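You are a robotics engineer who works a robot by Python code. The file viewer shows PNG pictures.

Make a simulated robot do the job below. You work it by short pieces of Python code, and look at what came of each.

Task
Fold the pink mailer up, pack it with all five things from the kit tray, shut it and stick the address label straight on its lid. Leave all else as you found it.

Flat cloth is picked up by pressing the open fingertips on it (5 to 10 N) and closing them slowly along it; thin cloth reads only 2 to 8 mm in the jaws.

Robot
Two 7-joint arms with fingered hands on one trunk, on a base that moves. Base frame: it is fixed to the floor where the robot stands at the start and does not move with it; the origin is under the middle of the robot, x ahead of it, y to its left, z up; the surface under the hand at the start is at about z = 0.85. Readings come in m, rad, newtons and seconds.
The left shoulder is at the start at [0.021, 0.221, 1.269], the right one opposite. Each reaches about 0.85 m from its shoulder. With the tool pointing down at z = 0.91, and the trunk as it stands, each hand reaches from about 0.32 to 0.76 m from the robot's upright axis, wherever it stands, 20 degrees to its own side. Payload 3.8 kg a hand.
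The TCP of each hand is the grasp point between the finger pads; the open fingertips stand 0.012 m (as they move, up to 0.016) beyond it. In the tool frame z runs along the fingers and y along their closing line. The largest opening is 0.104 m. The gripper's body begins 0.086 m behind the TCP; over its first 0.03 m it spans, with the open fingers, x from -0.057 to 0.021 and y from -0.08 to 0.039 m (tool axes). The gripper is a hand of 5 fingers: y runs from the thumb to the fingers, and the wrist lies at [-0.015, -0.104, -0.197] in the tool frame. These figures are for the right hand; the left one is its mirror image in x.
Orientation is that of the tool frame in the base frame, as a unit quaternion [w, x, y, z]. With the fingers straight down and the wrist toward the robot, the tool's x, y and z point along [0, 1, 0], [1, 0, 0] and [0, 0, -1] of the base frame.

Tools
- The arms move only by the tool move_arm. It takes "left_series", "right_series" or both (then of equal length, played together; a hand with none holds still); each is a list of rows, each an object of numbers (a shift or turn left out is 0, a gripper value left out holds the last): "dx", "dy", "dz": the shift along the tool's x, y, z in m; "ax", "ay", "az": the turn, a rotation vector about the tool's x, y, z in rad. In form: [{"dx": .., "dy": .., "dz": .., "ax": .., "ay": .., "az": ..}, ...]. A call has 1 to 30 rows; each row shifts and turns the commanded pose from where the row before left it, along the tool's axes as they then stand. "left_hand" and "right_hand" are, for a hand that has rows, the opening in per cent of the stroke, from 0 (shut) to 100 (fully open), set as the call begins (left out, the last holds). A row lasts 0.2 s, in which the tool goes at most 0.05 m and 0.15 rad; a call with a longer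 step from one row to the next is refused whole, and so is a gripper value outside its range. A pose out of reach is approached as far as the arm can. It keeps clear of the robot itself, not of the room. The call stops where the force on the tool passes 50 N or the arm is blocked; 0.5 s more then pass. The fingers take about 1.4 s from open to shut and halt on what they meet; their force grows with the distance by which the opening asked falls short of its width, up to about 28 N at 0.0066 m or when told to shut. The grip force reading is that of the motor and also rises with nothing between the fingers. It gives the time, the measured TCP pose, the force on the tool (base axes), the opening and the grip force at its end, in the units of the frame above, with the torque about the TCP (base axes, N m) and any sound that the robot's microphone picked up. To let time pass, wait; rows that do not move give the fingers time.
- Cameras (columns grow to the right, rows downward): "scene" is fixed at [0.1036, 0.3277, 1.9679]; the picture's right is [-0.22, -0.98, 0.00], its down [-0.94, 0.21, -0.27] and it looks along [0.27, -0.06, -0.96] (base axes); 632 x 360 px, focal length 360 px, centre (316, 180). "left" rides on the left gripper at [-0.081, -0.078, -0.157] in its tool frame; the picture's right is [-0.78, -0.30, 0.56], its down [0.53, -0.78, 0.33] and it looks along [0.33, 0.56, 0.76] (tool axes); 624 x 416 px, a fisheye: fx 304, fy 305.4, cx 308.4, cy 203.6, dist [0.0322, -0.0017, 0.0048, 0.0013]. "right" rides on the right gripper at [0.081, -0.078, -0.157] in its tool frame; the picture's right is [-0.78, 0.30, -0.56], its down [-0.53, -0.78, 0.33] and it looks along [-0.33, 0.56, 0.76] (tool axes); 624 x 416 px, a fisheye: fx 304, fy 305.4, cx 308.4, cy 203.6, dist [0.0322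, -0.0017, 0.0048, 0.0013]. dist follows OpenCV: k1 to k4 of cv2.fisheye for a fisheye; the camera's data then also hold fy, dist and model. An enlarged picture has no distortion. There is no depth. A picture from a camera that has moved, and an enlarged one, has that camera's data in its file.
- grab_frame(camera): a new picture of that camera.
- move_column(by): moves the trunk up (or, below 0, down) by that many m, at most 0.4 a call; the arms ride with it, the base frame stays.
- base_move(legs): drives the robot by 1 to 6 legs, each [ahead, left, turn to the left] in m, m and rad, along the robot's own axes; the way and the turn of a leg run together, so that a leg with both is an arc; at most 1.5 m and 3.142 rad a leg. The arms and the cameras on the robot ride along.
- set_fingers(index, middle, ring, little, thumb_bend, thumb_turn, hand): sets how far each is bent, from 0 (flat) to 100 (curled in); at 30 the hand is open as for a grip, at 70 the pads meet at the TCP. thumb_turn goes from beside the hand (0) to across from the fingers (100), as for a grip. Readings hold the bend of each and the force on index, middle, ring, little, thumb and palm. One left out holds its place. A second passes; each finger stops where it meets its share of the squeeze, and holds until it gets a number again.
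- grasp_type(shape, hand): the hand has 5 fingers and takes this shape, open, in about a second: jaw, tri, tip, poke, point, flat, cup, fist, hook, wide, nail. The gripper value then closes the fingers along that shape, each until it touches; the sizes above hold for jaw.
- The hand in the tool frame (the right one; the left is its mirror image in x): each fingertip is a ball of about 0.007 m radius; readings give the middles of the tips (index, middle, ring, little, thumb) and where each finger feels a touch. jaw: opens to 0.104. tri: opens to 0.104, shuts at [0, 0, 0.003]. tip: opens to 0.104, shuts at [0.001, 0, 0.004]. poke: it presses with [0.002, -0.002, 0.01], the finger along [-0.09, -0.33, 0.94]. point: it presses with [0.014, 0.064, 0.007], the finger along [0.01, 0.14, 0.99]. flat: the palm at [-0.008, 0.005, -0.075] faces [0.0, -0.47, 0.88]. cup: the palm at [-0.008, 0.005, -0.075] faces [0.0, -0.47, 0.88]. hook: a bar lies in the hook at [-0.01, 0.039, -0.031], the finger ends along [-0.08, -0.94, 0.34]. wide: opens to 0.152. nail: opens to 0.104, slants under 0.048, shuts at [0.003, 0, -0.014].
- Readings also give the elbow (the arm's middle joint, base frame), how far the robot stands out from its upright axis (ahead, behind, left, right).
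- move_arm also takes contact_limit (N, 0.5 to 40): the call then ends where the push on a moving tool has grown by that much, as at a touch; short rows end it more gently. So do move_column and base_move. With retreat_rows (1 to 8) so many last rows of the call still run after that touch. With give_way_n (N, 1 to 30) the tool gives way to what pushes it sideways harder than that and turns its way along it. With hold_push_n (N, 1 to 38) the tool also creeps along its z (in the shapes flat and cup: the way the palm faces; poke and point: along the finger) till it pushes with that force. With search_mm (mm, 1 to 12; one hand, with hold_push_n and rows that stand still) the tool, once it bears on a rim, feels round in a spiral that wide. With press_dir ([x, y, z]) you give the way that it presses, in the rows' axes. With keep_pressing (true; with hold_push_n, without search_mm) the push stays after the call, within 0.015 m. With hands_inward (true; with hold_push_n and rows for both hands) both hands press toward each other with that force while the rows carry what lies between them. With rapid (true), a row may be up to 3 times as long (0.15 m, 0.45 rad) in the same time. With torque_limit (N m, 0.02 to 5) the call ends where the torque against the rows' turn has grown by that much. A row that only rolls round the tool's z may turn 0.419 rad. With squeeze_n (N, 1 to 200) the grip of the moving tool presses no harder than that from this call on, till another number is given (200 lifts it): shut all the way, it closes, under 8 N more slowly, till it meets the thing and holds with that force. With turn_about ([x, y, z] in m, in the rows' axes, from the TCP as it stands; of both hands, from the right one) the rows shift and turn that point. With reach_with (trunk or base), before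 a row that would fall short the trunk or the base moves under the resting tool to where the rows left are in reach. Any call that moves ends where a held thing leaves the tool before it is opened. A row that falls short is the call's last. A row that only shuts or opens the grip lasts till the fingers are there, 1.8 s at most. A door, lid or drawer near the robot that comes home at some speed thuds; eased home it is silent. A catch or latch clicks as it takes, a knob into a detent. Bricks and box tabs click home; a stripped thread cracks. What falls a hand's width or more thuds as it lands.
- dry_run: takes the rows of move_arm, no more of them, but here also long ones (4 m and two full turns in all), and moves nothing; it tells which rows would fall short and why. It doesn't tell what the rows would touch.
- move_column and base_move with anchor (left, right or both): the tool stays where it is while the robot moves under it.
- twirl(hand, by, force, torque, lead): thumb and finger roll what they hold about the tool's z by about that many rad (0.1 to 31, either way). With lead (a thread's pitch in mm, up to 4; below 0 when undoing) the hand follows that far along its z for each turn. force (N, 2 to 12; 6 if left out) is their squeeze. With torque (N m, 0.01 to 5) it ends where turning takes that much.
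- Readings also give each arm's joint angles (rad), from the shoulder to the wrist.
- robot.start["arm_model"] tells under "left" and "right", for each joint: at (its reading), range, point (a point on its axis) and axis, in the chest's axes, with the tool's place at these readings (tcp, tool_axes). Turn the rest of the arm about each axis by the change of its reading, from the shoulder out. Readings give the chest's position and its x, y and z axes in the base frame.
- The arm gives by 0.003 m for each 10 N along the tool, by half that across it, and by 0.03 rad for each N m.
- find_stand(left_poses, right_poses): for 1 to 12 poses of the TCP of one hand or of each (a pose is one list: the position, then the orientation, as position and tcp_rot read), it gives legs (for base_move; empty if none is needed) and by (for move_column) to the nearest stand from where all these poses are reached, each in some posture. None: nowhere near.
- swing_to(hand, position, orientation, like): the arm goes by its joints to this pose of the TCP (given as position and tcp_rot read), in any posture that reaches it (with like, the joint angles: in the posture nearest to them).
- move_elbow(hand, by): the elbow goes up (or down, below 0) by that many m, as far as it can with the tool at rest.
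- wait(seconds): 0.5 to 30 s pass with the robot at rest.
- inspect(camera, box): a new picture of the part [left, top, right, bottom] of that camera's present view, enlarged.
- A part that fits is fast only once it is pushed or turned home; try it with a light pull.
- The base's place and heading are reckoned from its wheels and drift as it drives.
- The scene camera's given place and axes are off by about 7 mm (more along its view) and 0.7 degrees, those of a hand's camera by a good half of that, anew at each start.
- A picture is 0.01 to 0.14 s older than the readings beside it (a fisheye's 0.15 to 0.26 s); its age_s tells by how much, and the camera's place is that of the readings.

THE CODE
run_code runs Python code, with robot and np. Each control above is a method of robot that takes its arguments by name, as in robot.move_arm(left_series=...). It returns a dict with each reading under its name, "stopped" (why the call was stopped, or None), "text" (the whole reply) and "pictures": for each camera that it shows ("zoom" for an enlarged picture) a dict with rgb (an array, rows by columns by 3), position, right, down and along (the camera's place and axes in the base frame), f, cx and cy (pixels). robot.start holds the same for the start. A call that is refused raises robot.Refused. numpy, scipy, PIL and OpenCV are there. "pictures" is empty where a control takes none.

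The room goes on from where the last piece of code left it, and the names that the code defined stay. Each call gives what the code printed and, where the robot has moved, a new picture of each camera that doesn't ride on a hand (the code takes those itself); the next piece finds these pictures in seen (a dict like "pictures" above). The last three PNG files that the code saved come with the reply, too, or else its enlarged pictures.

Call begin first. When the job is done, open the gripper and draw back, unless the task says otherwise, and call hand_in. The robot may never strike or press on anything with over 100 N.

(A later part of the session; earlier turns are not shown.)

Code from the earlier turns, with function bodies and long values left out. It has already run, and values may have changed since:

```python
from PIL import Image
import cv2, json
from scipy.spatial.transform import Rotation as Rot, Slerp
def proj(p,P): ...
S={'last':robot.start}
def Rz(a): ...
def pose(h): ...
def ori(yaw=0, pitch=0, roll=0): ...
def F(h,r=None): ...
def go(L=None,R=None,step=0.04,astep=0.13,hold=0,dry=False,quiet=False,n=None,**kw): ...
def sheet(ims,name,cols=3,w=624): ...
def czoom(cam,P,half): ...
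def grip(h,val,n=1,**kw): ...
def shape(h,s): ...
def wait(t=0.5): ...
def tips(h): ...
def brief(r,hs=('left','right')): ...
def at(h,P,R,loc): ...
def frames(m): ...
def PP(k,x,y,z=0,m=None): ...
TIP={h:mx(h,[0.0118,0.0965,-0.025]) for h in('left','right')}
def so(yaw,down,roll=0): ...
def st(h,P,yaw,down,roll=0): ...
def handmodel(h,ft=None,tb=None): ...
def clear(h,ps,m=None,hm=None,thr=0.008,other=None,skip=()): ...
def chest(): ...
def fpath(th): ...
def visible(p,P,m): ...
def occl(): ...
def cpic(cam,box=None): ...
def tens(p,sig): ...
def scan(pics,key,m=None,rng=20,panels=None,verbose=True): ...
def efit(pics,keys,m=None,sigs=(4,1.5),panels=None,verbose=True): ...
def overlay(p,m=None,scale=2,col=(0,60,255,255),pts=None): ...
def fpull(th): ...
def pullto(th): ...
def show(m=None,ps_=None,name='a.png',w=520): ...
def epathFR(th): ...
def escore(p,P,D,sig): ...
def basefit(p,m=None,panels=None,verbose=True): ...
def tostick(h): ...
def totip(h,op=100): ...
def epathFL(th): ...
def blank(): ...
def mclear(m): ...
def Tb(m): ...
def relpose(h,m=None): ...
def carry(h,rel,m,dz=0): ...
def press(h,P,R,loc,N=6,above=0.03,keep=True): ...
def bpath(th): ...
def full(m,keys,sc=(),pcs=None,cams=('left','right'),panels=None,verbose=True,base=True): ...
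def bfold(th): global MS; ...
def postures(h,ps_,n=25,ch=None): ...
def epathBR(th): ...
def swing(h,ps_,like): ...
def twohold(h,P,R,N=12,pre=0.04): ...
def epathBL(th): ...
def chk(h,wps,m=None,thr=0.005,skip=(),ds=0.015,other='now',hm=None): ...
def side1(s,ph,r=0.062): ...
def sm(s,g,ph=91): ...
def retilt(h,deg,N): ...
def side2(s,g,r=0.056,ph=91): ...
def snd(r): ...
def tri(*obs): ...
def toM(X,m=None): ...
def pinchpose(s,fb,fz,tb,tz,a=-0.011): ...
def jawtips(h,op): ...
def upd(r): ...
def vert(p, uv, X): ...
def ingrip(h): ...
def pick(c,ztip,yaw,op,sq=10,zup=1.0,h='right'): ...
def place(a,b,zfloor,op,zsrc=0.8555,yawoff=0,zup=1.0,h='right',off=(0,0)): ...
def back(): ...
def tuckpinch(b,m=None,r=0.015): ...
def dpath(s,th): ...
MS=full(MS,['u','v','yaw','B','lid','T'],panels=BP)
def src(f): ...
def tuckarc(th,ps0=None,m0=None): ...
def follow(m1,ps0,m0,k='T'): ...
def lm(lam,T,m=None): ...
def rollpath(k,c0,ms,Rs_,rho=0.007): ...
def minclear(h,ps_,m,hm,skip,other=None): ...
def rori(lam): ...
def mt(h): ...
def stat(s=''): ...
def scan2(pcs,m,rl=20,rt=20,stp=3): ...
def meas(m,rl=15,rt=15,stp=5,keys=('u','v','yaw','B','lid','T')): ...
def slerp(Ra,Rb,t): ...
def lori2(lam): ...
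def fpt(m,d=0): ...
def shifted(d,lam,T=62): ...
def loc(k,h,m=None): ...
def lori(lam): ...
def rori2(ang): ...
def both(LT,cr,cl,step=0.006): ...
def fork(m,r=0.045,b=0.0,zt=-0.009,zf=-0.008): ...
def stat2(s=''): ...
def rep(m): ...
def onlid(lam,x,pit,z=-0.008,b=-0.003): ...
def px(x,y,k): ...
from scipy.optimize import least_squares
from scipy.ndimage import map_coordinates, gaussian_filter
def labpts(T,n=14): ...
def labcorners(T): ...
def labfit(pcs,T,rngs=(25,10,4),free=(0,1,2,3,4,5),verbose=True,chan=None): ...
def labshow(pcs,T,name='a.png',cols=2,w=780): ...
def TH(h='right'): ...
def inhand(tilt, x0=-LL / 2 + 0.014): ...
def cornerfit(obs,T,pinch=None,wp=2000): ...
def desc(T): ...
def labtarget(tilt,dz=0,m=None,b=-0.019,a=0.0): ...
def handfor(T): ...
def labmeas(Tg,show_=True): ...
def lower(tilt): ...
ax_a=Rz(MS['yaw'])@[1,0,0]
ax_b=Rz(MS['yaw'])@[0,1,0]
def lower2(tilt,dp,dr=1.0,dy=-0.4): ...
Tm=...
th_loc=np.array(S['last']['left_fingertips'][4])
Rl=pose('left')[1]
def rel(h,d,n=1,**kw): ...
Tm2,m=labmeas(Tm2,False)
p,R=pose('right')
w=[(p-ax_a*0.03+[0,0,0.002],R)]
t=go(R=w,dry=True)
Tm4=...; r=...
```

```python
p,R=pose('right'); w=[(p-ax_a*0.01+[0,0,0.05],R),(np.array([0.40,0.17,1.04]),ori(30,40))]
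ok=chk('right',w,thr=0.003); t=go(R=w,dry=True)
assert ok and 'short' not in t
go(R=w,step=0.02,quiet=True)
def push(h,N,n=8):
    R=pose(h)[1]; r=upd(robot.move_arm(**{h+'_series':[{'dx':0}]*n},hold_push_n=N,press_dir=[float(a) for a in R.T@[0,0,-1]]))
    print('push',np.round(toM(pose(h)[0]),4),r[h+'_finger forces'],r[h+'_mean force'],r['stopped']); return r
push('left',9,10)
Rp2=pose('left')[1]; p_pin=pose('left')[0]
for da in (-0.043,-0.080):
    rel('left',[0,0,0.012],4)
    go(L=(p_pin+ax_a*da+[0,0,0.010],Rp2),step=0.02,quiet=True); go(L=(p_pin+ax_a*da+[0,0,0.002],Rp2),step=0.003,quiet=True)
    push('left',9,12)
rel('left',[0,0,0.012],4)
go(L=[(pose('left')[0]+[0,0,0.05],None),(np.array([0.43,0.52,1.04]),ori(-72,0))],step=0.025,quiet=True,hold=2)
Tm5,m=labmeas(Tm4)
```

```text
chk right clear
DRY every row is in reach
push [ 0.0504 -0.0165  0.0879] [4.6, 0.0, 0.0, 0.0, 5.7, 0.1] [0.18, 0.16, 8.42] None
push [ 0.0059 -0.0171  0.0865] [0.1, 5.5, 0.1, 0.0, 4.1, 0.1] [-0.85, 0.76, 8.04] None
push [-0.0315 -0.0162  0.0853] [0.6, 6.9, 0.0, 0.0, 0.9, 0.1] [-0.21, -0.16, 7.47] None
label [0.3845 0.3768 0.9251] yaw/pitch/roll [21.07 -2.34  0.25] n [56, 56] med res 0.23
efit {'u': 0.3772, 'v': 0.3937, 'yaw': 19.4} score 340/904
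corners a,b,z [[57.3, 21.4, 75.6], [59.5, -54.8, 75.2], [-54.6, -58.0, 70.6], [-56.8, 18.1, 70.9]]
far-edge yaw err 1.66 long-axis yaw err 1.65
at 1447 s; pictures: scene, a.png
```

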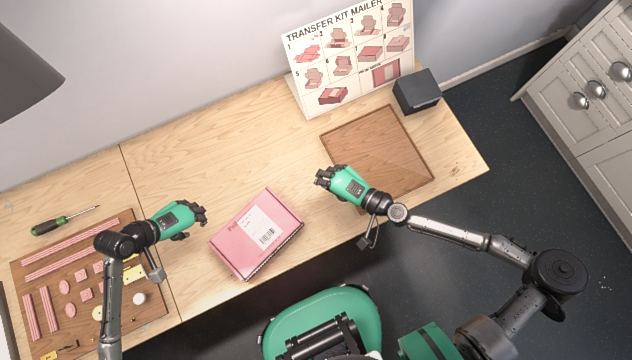

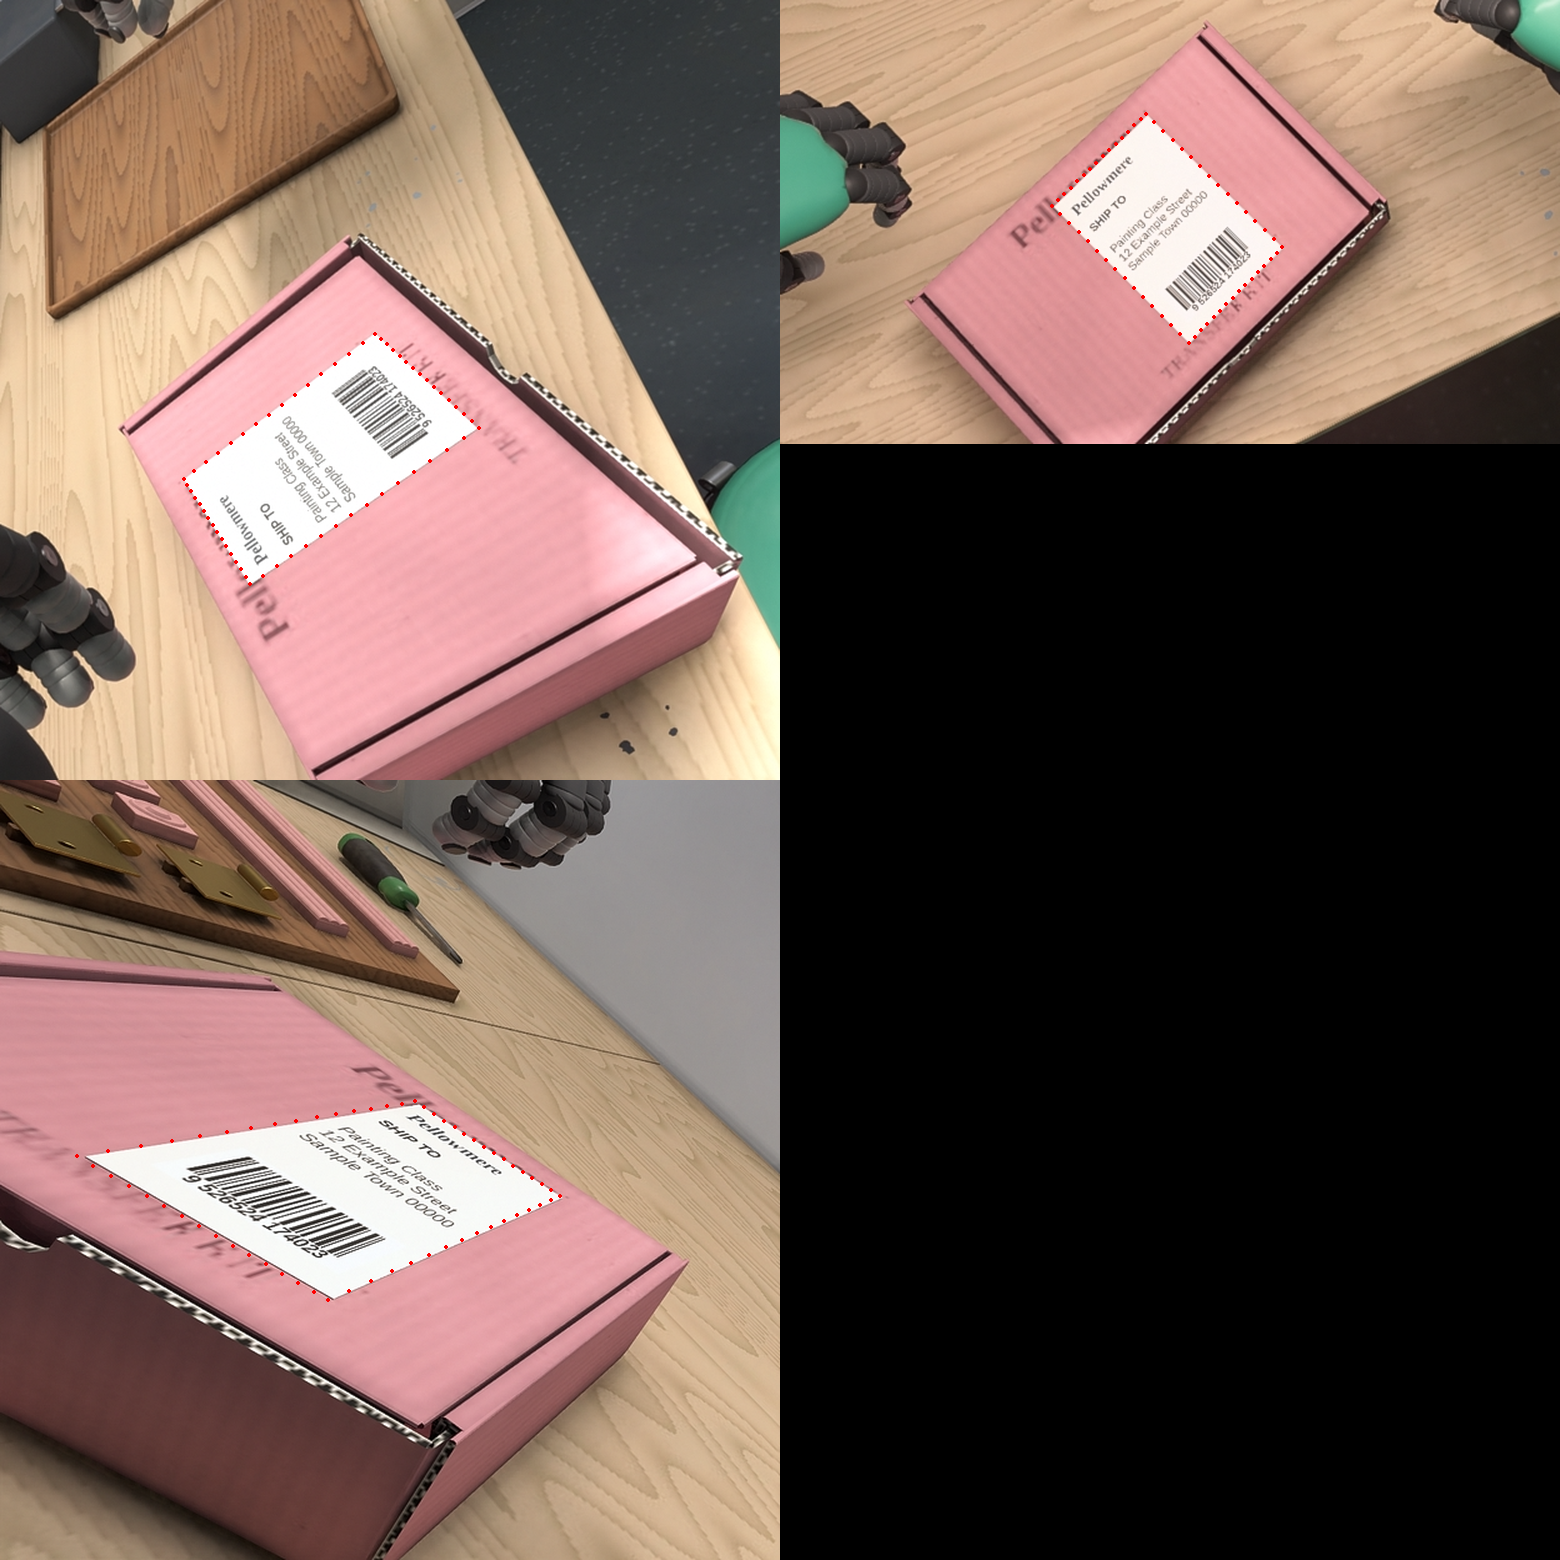

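```python
MS.update(u=0.3772,v=0.3932,yaw=19.6)
def lidortho(p,m=None,res=0.00025,zoff=-0.001):
    m=m or MS; Ld=frames(m)['lid']; xs=np.arange(-0.012,0.165,res); ys=np.arange(0.128,-0.128,-res)
    X,Yy=np.meshgrid(xs,ys,indexing='ij'); P=np.stack([X,Yy,np.full_like(X,zoff),np.ones_like(X)],-1)@Ld.T
    uv=proj(p,P[...,:3]).astype('float32'); return cv2.remap(np.asarray(p['rgb']).astype('uint8'),uv[...,0],uv[...,1],cv2.INTER_CUBIC),xs,ys
def edgeang(im,xs,ys,kind,pos,span,rg=0.004,sign=1):
    g=gaussian_filter(im[...,1].astype(float),1.2)
    if kind=='y':   # edge at y=pos running along x
        ii=np.where((xs>span[0])&(xs<span[1]))[0][::6]; jj=np.where(np.abs(ys-pos)<rg)[0]
        G=sign*np.gradient(g,axis=1)[np.ix_(ii,jj)]; t=xs[ii]; e=ys[jj][G.argmax(1)]
    else:
        jj=np.where((ys>span[0])&(ys<span[1]))[0][::6]; ii=np.where(np.abs(xs-pos)<rg)[0]
        G=sign*np.gradient(g,axis=0)[np.ix_(ii,jj)].T; t=ys[jj]; e=xs[ii][G.argmax(1)]
    o=least_squares(lambda c:c[0]+c[1]*(t-t.mean())-e,[np.median(e),0],loss='cauchy',f_scale=0.0003).x
    return round(o[0]*1000,2),round(np.degrees(o[1])*(-1 if kind=='y' else 1),2)
def skew(p,name=None):
    im,xs,ys=lidortho(p)
    out=dict(labL=edgeang(im,xs,ys,'y',0.020,(0.025,0.122),0.006,1),labR=edgeang(im,xs,ys,'y',-0.056,(0.025,0.122),0.006,-1),
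      labB=edgeang(im,xs,ys,'x',0.016,(-0.05,0.015),0.005,1),labF=edgeang(im,xs,ys,'x',0.130,(-0.05,0.015),0.005,-1),
      lidL=edgeang(im,xs,ys,'y',0.108,(0.015,0.135),0.005,1),lidR=edgeang(im,xs,ys,'y',-0.108,(0.015,0.135),0.005,-1))
    print(out); return Image.fromarray(im)
c=PP('lid',0.074,0)
P1=czoom('scene',c,52); P2=czoom('left',c,150)
sheet([skew(P1),skew(P2)],'a.png',cols=2,w=780)
```

```text
{'labL': (np.float64(20.27), np.float64(1.36)), 'labR': (np.float64(-55.92), np.float64(1.42)), 'labB': (np.float64(16.51), np.float64(1.49)), 'labF': (np.float64(130.82), np.float64(1.35)), 'lidL': (np.float64(107.81), np.float64(0.21)), 'lidR': (np.float64(-107.68), np.float64(0.27))}
{'labL': (np.float64(20.7), np.float64(0.91)), 'labR': (np.float64(-54.88), np.float64(0.85)), 'labB': (np.float64(15.22), np.float64(1.03)), 'labF': (np.float64(128.89), np.float64(1.15)), 'lidL': (np.float64(108.59), np.float64(-0.26)), 'lidR': (np.float64(-105.06), np.float64(-0.42))}
at 1447 s; pictures: a.png
```

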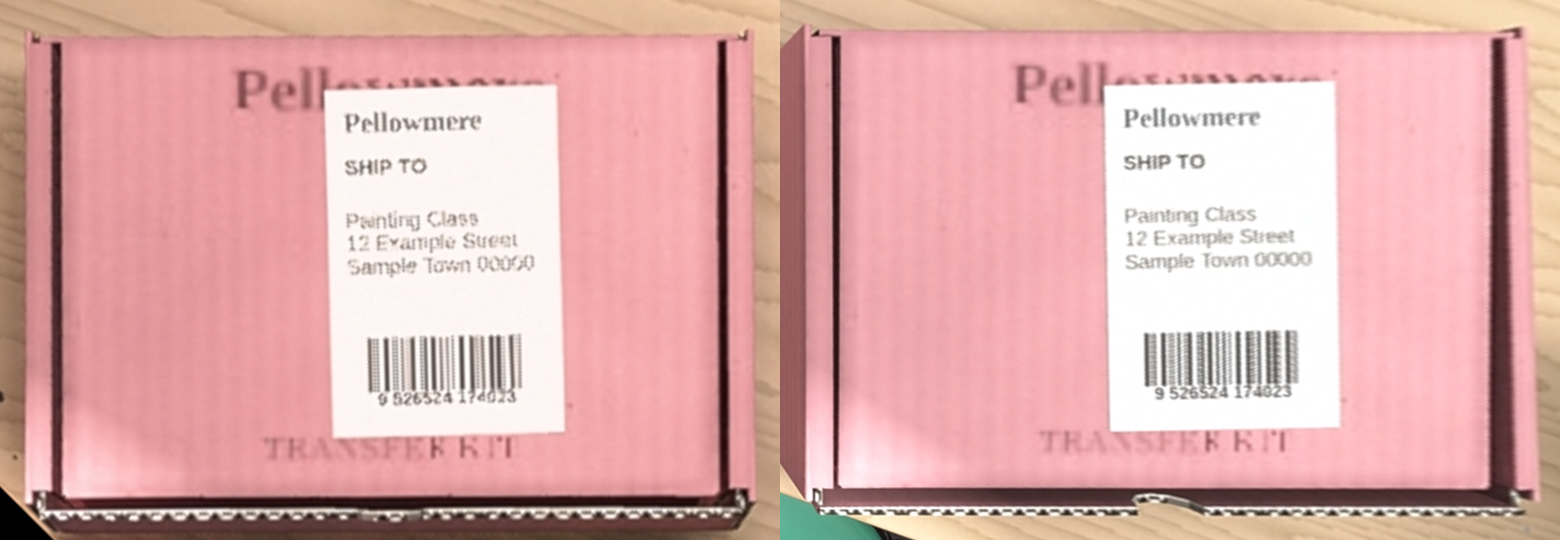

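```python
go(R=(pose('right')[0]+[0,0,0.03],None),quiet=True)
r=grip('right',60,n=2); tostick('right'); hmR=handmodel('right')
Rs_t=so(MS['yaw']+25,42); Pt=PP('lid',0.108,-0.022,-0.0085)
w=[at('right',Pt+[0,0,0.06],Rs_t,TIP['right']),at('right',Pt+[0,0,0.006],Rs_t,TIP['right'])]
ok=chk('right',w,thr=0.004); t=go(R=w,dry=True)
if ok and 'short' not in t:
    go(R=w[0],step=0.03,quiet=True); go(R=w[1],step=0.01,quiet=True,hold=1)
    r=upd(robot.move_arm(right_series=[{'dx':0}]*12,hold_push_n=3,press_dir=[float(a) for a in Rs_t.T@[0,0,-1]])); brief(r,['right'])
    for i in range(4):
        r=rel('right',ax_b*0.003,2); print(np.round(toM(tips('right')[0]),4),np.round(Rz(-MS['yaw'])@F('right'),1),r['right_finger forces'][0])
    r=rel('right',[0,0,0.02],4); go(R=[(pose('right')[0]+[0,0,0.04],None),st('right',[0.42,0.20,1.06],50,40)],quiet=True,hold=2)
    P3=czoom('scene',c,52); m=efit([P3],['u','v','yaw'],MS,sigs=(3,1.5)); m1=efit([P1],['u','v','yaw'],MS,sigs=(3,1.5))
    sheet([skew(P1),skew(P3)],'a.png',cols=2,w=780)
```

```text
right [0.0121, 0.0982, -0.0258] [0.0128, 0.0299, -0.0205]
chk right clear
DRY every row is in reach
t=1467.3  R p=[0.2909 0.2843 0.9069] F=[-0.3  0.1  0.7] gap=0.0563 ff=[1.3, 0.0, 0.0, 0.0, 0.1, 0.1] |  {'left_mean force': [-0.02, -0.08, -0.08], 'right_mean force': [-0.16, -0.03, 0.34], 'right_touch': [[0.0121, 0.1012, -0.0253], None, None, None, None]}
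[-0.0305 -0.0159  0.0793] [ 0.3 -0.9  1.8] 0.4
[-0.0297 -0.0149  0.0792] [ 0.7 -0.6  0.8] 1.5
[-0.0314 -0.0114  0.0786] [-0.3  0.4  2.2] 2.5
[-0.03   -0.0085  0.0785] [-0.3 -1.8  3.3] 3.3
efit {'u': 0.3769, 'v': 0.3918, 'yaw': 19.9} score 224/577
efit {'u': 0.3768, 'v': 0.3918, 'yaw': 19.9} score 223/578
{'labL': (np.float64(20.27), np.float64(1.36)), 'labR': (np.float64(-55.92), np.float64(1.42)), 'labB': (np.float64(16.51), np.float64(1.49)), 'labF': (np.float64(130.82), np.float64(1.35)), 'lidL': (np.float64(107.81), np.float64(0.21)), 'lidR': (np.float64(-107.68), np.float64(0.27))}
{'labL': (np.float64(20.28), np.float64(1.36)), 'labR': (np.float64(-55.93), np.float64(1.45)), 'labB': (np.float64(16.53), np.float64(1.46)), 'labF': (np.float64(130.82), np.float64(1.33)), 'lidL': (np.float64(107.82), np.float64(0.21)), 'lidR': (np.float64(-107.69), np.float64(0.26))}
at 1475 s; pictures: scene, a.png
```

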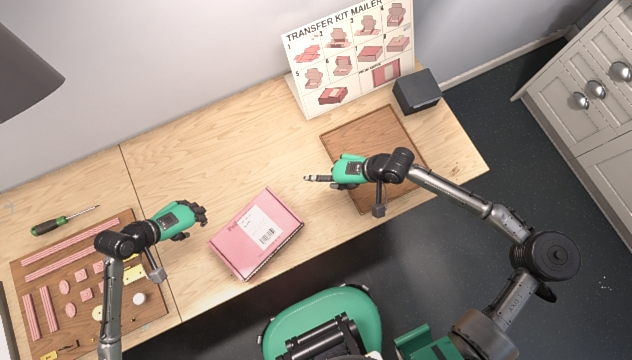

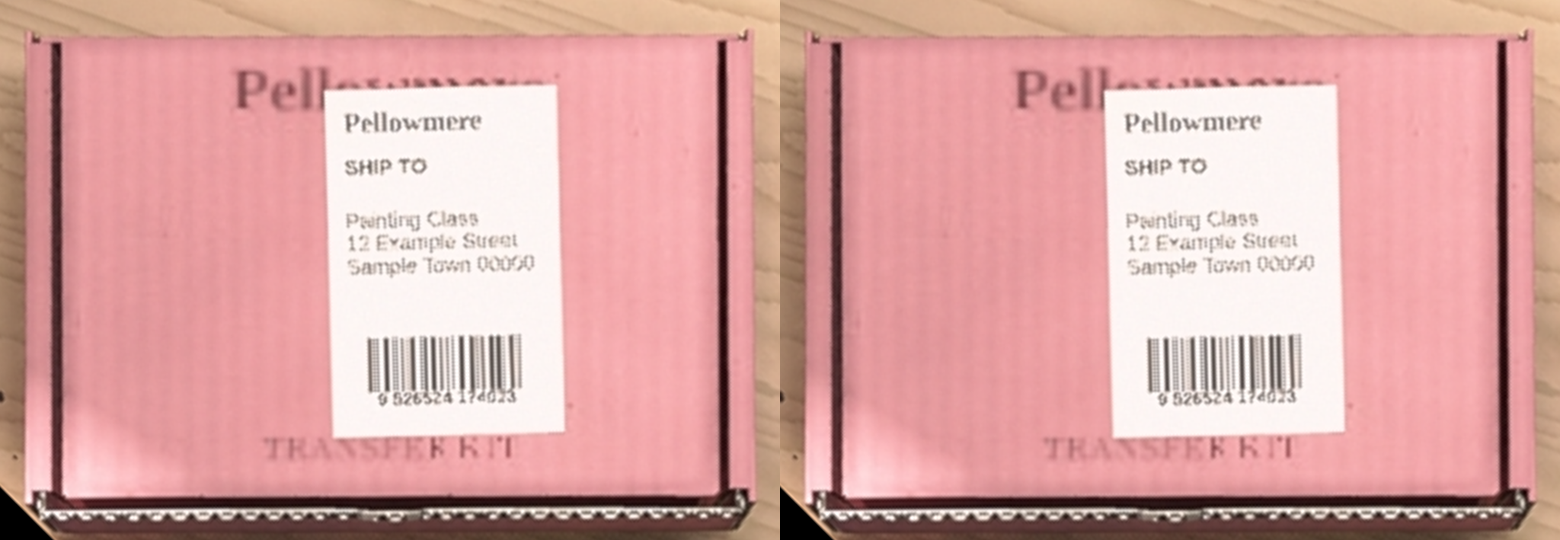

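```python
r=grip('left',42,n=3); FTL_=np.array(r['left_fingertips']); hmL=handmodel('left'); midL=(FTL_[0]+FTL_[4])/2
d=FTL_[0]-FTL_[4]; Rq=Rot.from_rotvec(-ax_b*np.radians(4)).as_matrix()@ori(MS['yaw']-90-np.degrees(np.arctan2(d[0],d[1])),0.0)
tp=FTL_@Rq.T; print('tip heights',np.round((tp-tp[0])[:,2]*1000,1))
first=True
for x in (0.121,0.074,0.027):
    P=PP('lid',x,-0.018,-0.0105); Q=at('left',P,Rq,midL)
    w=([(Q[0]+[0,0,0.06],Rq)] if first else [])+[(Q[0]+[0,0,0.011],Rq),(Q[0]+[0,0,0.002],Rq)]; first=False
    ok=chk('left',w,thr=0.002); t=go(L=w,dry=True,quiet=True)
    if not ok or 'short' in t: break
    go(L=w[:-1],step=0.02,quiet=True); go(L=w[-1],step=0.003,quiet=True)
    push('left',12,14); rel('left',[0,0,0.014],4)
go(L=[(pose('left')[0]+[0,0,0.05],None),(np.array([0.43,0.52,1.04]),ori(-72,0))],step=0.025,quiet=True,hold=2)
P4=czoom('scene',c,52)
sheet([skew(P4),czoom('left',c,150),czoom('right',PP('base',0,-0.03,0.05),150)],'a.png',cols=2,w=780)
```

```text
tip heights [ 0.   1.5  6.1 20.   1.2]
chk left clear
push [-0.0456 -0.0168  0.0845] [4.9, 0.0, 0.1, 0.1, 7.9, 0.0] [-0.64, 1.18, 10.66] None
chk left clear
push [ 0.0048 -0.017   0.0874] [4.1, 0.0, 0.0, 0.0, 8.3, 0.0] [-0.73, 1.2, 11.02] None
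chk left clear
push [ 0.0489 -0.0206  0.0882] [5.1, 0.0, 0.0, 0.0, 6.9, 0.0] [-0.41, 0.35, 10.68] None
{'labL': (np.float64(20.24), np.float64(1.4)), 'labR': (np.float64(-55.97), np.float64(1.42)), 'labB': (np.float64(16.53), np.float64(1.52)), 'labF': (np.float64(130.83), np.float64(1.33)), 'lidL': (np.float64(107.79), np.float64(0.21)), 'lidR': (np.float64(-107.69), np.float64(0.26))}
at 1499 s; pictures: scene, a.png
```

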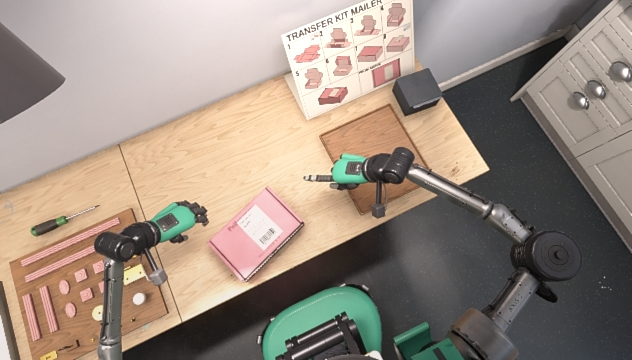

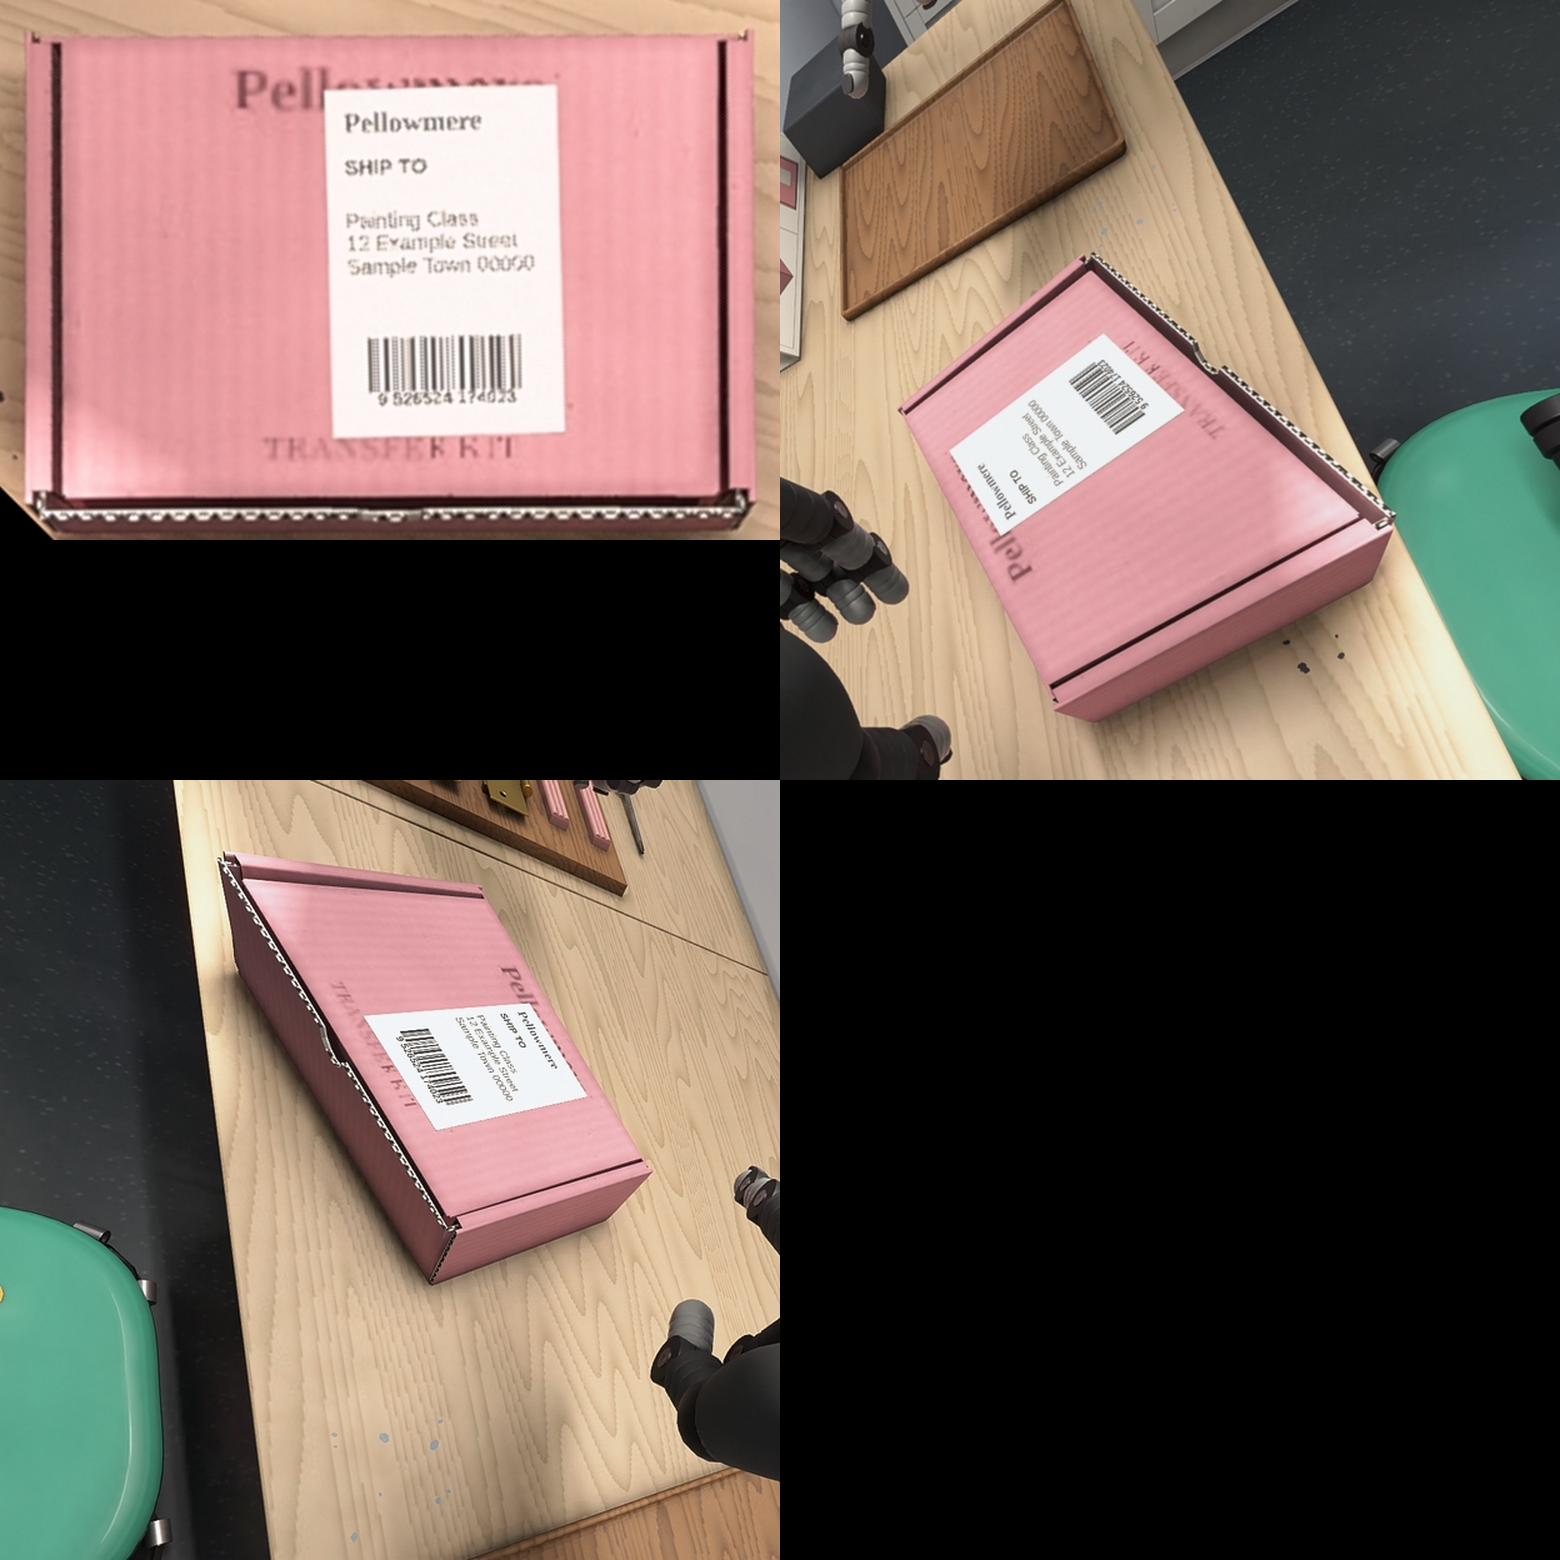

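```python
wl=(np.array([0.42,0.60,1.12]),ori(-40,10)); wr=(np.array([0.42,0.13,1.12]),ori(30,15))
ok=chk('left',[wl])&chk('right',[wr]); t=go(L=wl,R=wr,dry=True)
if ok and 'short' not in t: go(L=wl,R=wr,step=0.03,quiet=True)
shape('right','jaw'); grip('right',100,n=3,squeeze_n=200); r=grip('left',100,n=3,squeeze_n=200)
r=upd(robot.base_move(legs=[[-0.32,0,0]])); brief(r)
r=wait(25); print(r['left_finger_gap'],r['right_finger_gap'])
P5=czoom('scene',c,52); skew(P5)
m=efit([P5],['u','v','yaw'],MS,sigs=(3,1.5))
print('zoom diff vs before',np.abs(gaussian_filter(np.asarray(P5['rgb'],float)[...,1]/np.asarray(P5['rgb'],float)[...,1].mean(),1)-gaussian_filter(np.asarray(P4['rgb'],float)[...,1]/np.asarray(P4['rgb'],float)[...,1].mean(),1))[60:330,200:430].max())
now=robot.grab_frame(camera='scene')['pictures']['scene']; s0=robot.start['pictures']['scene']
a0=np.asarray(s0['rgb'],float); a1=np.asarray(now['rgb'],float); a1*=np.median(a0,axis=(0,1))/np.median(a1,axis=(0,1))
df=Image.fromarray(np.clip(np.abs(a1-a0)*3,0,255).astype('uint8'))
sheet([s0,now,df,P5],'a.png',cols=2,w=780)
```

```text
chk left clear
chk right clear
DRY every row is in reach
t=1507.6  L p=[0.0967 0.6058 1.1188] F=[0.4 0.6 0.7] gap=0.1034 ff=[0.1, 0.1, 0.0, 0.0, 0.0, 0.1] | R p=[0.0897 0.1363 1.1211] F=[0.  0.1 0.1] gap=0.0983 ff=[0.1, 0.0, 0.0, 0.1, 0.1, 0.0] |  
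0.1034 0.0983
{'labL': (np.float64(20.24), np.float64(1.34)), 'labR': (np.float64(-55.99), np.float64(1.41)), 'labB': (np.float64(16.49), np.float64(1.48)), 'labF': (np.float64(130.85), np.float64(1.33)), 'lidL': (np.float64(107.81), np.float64(0.21)), 'lidR': (np.float64(-107.7), np.float64(0.28))}
efit {'u': 0.3768, 'v': 0.3918, 'yaw': 19.9} score 222/577
zoom diff vs before 0.14275164202702695
at 1533 s; pictures: scene, a.png
```

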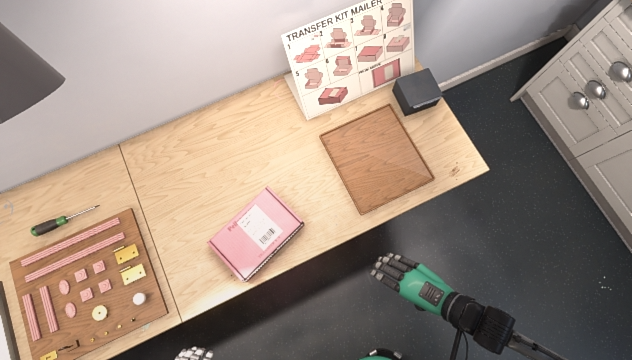

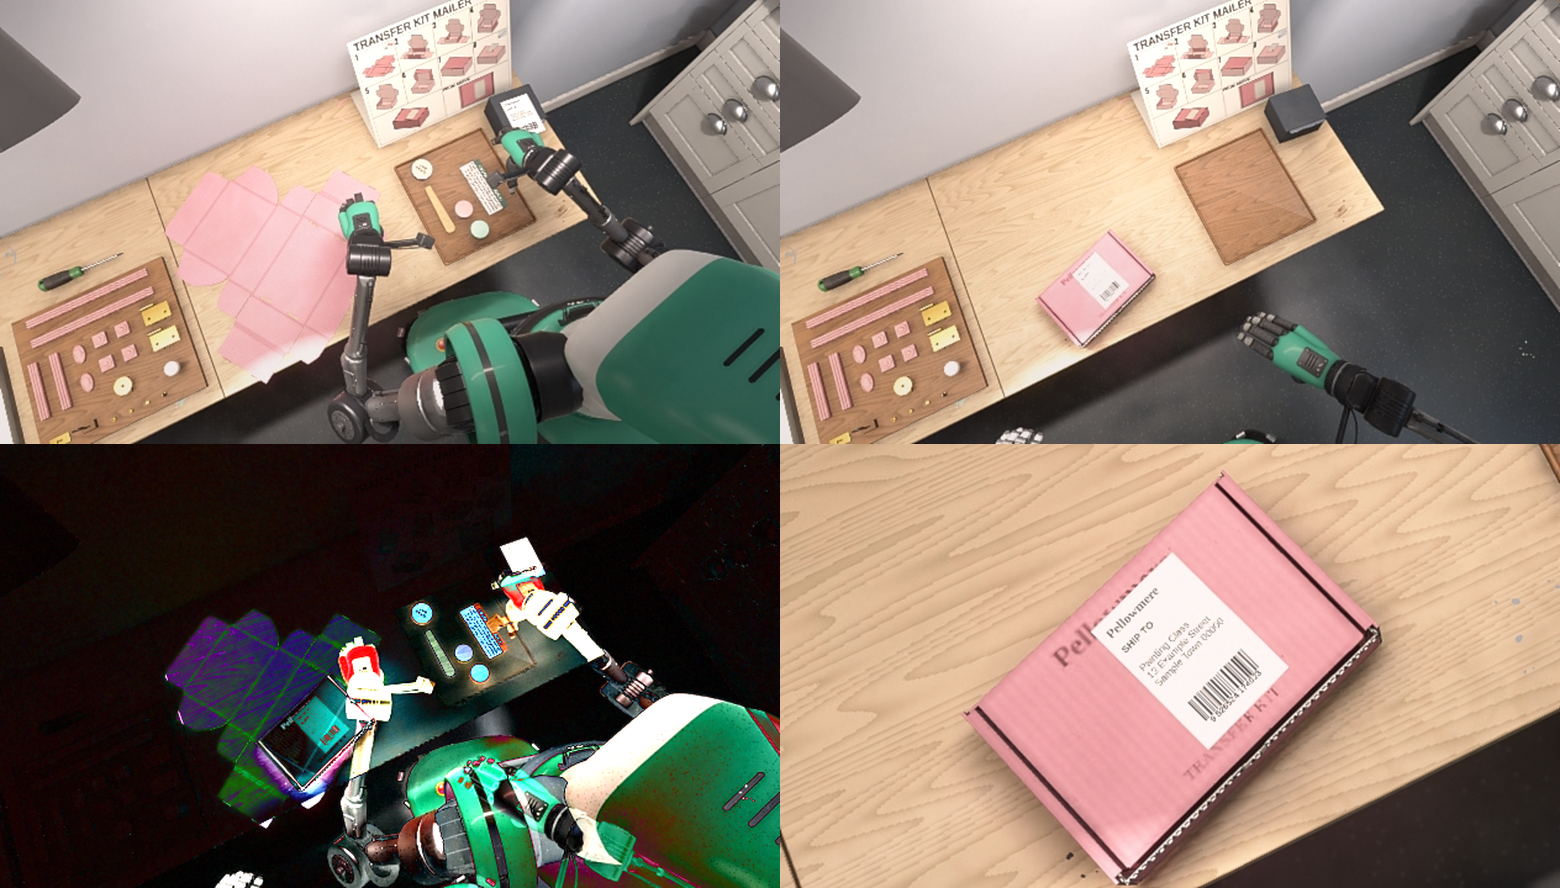

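Request:
hand_in()

```text
Handed in.
```

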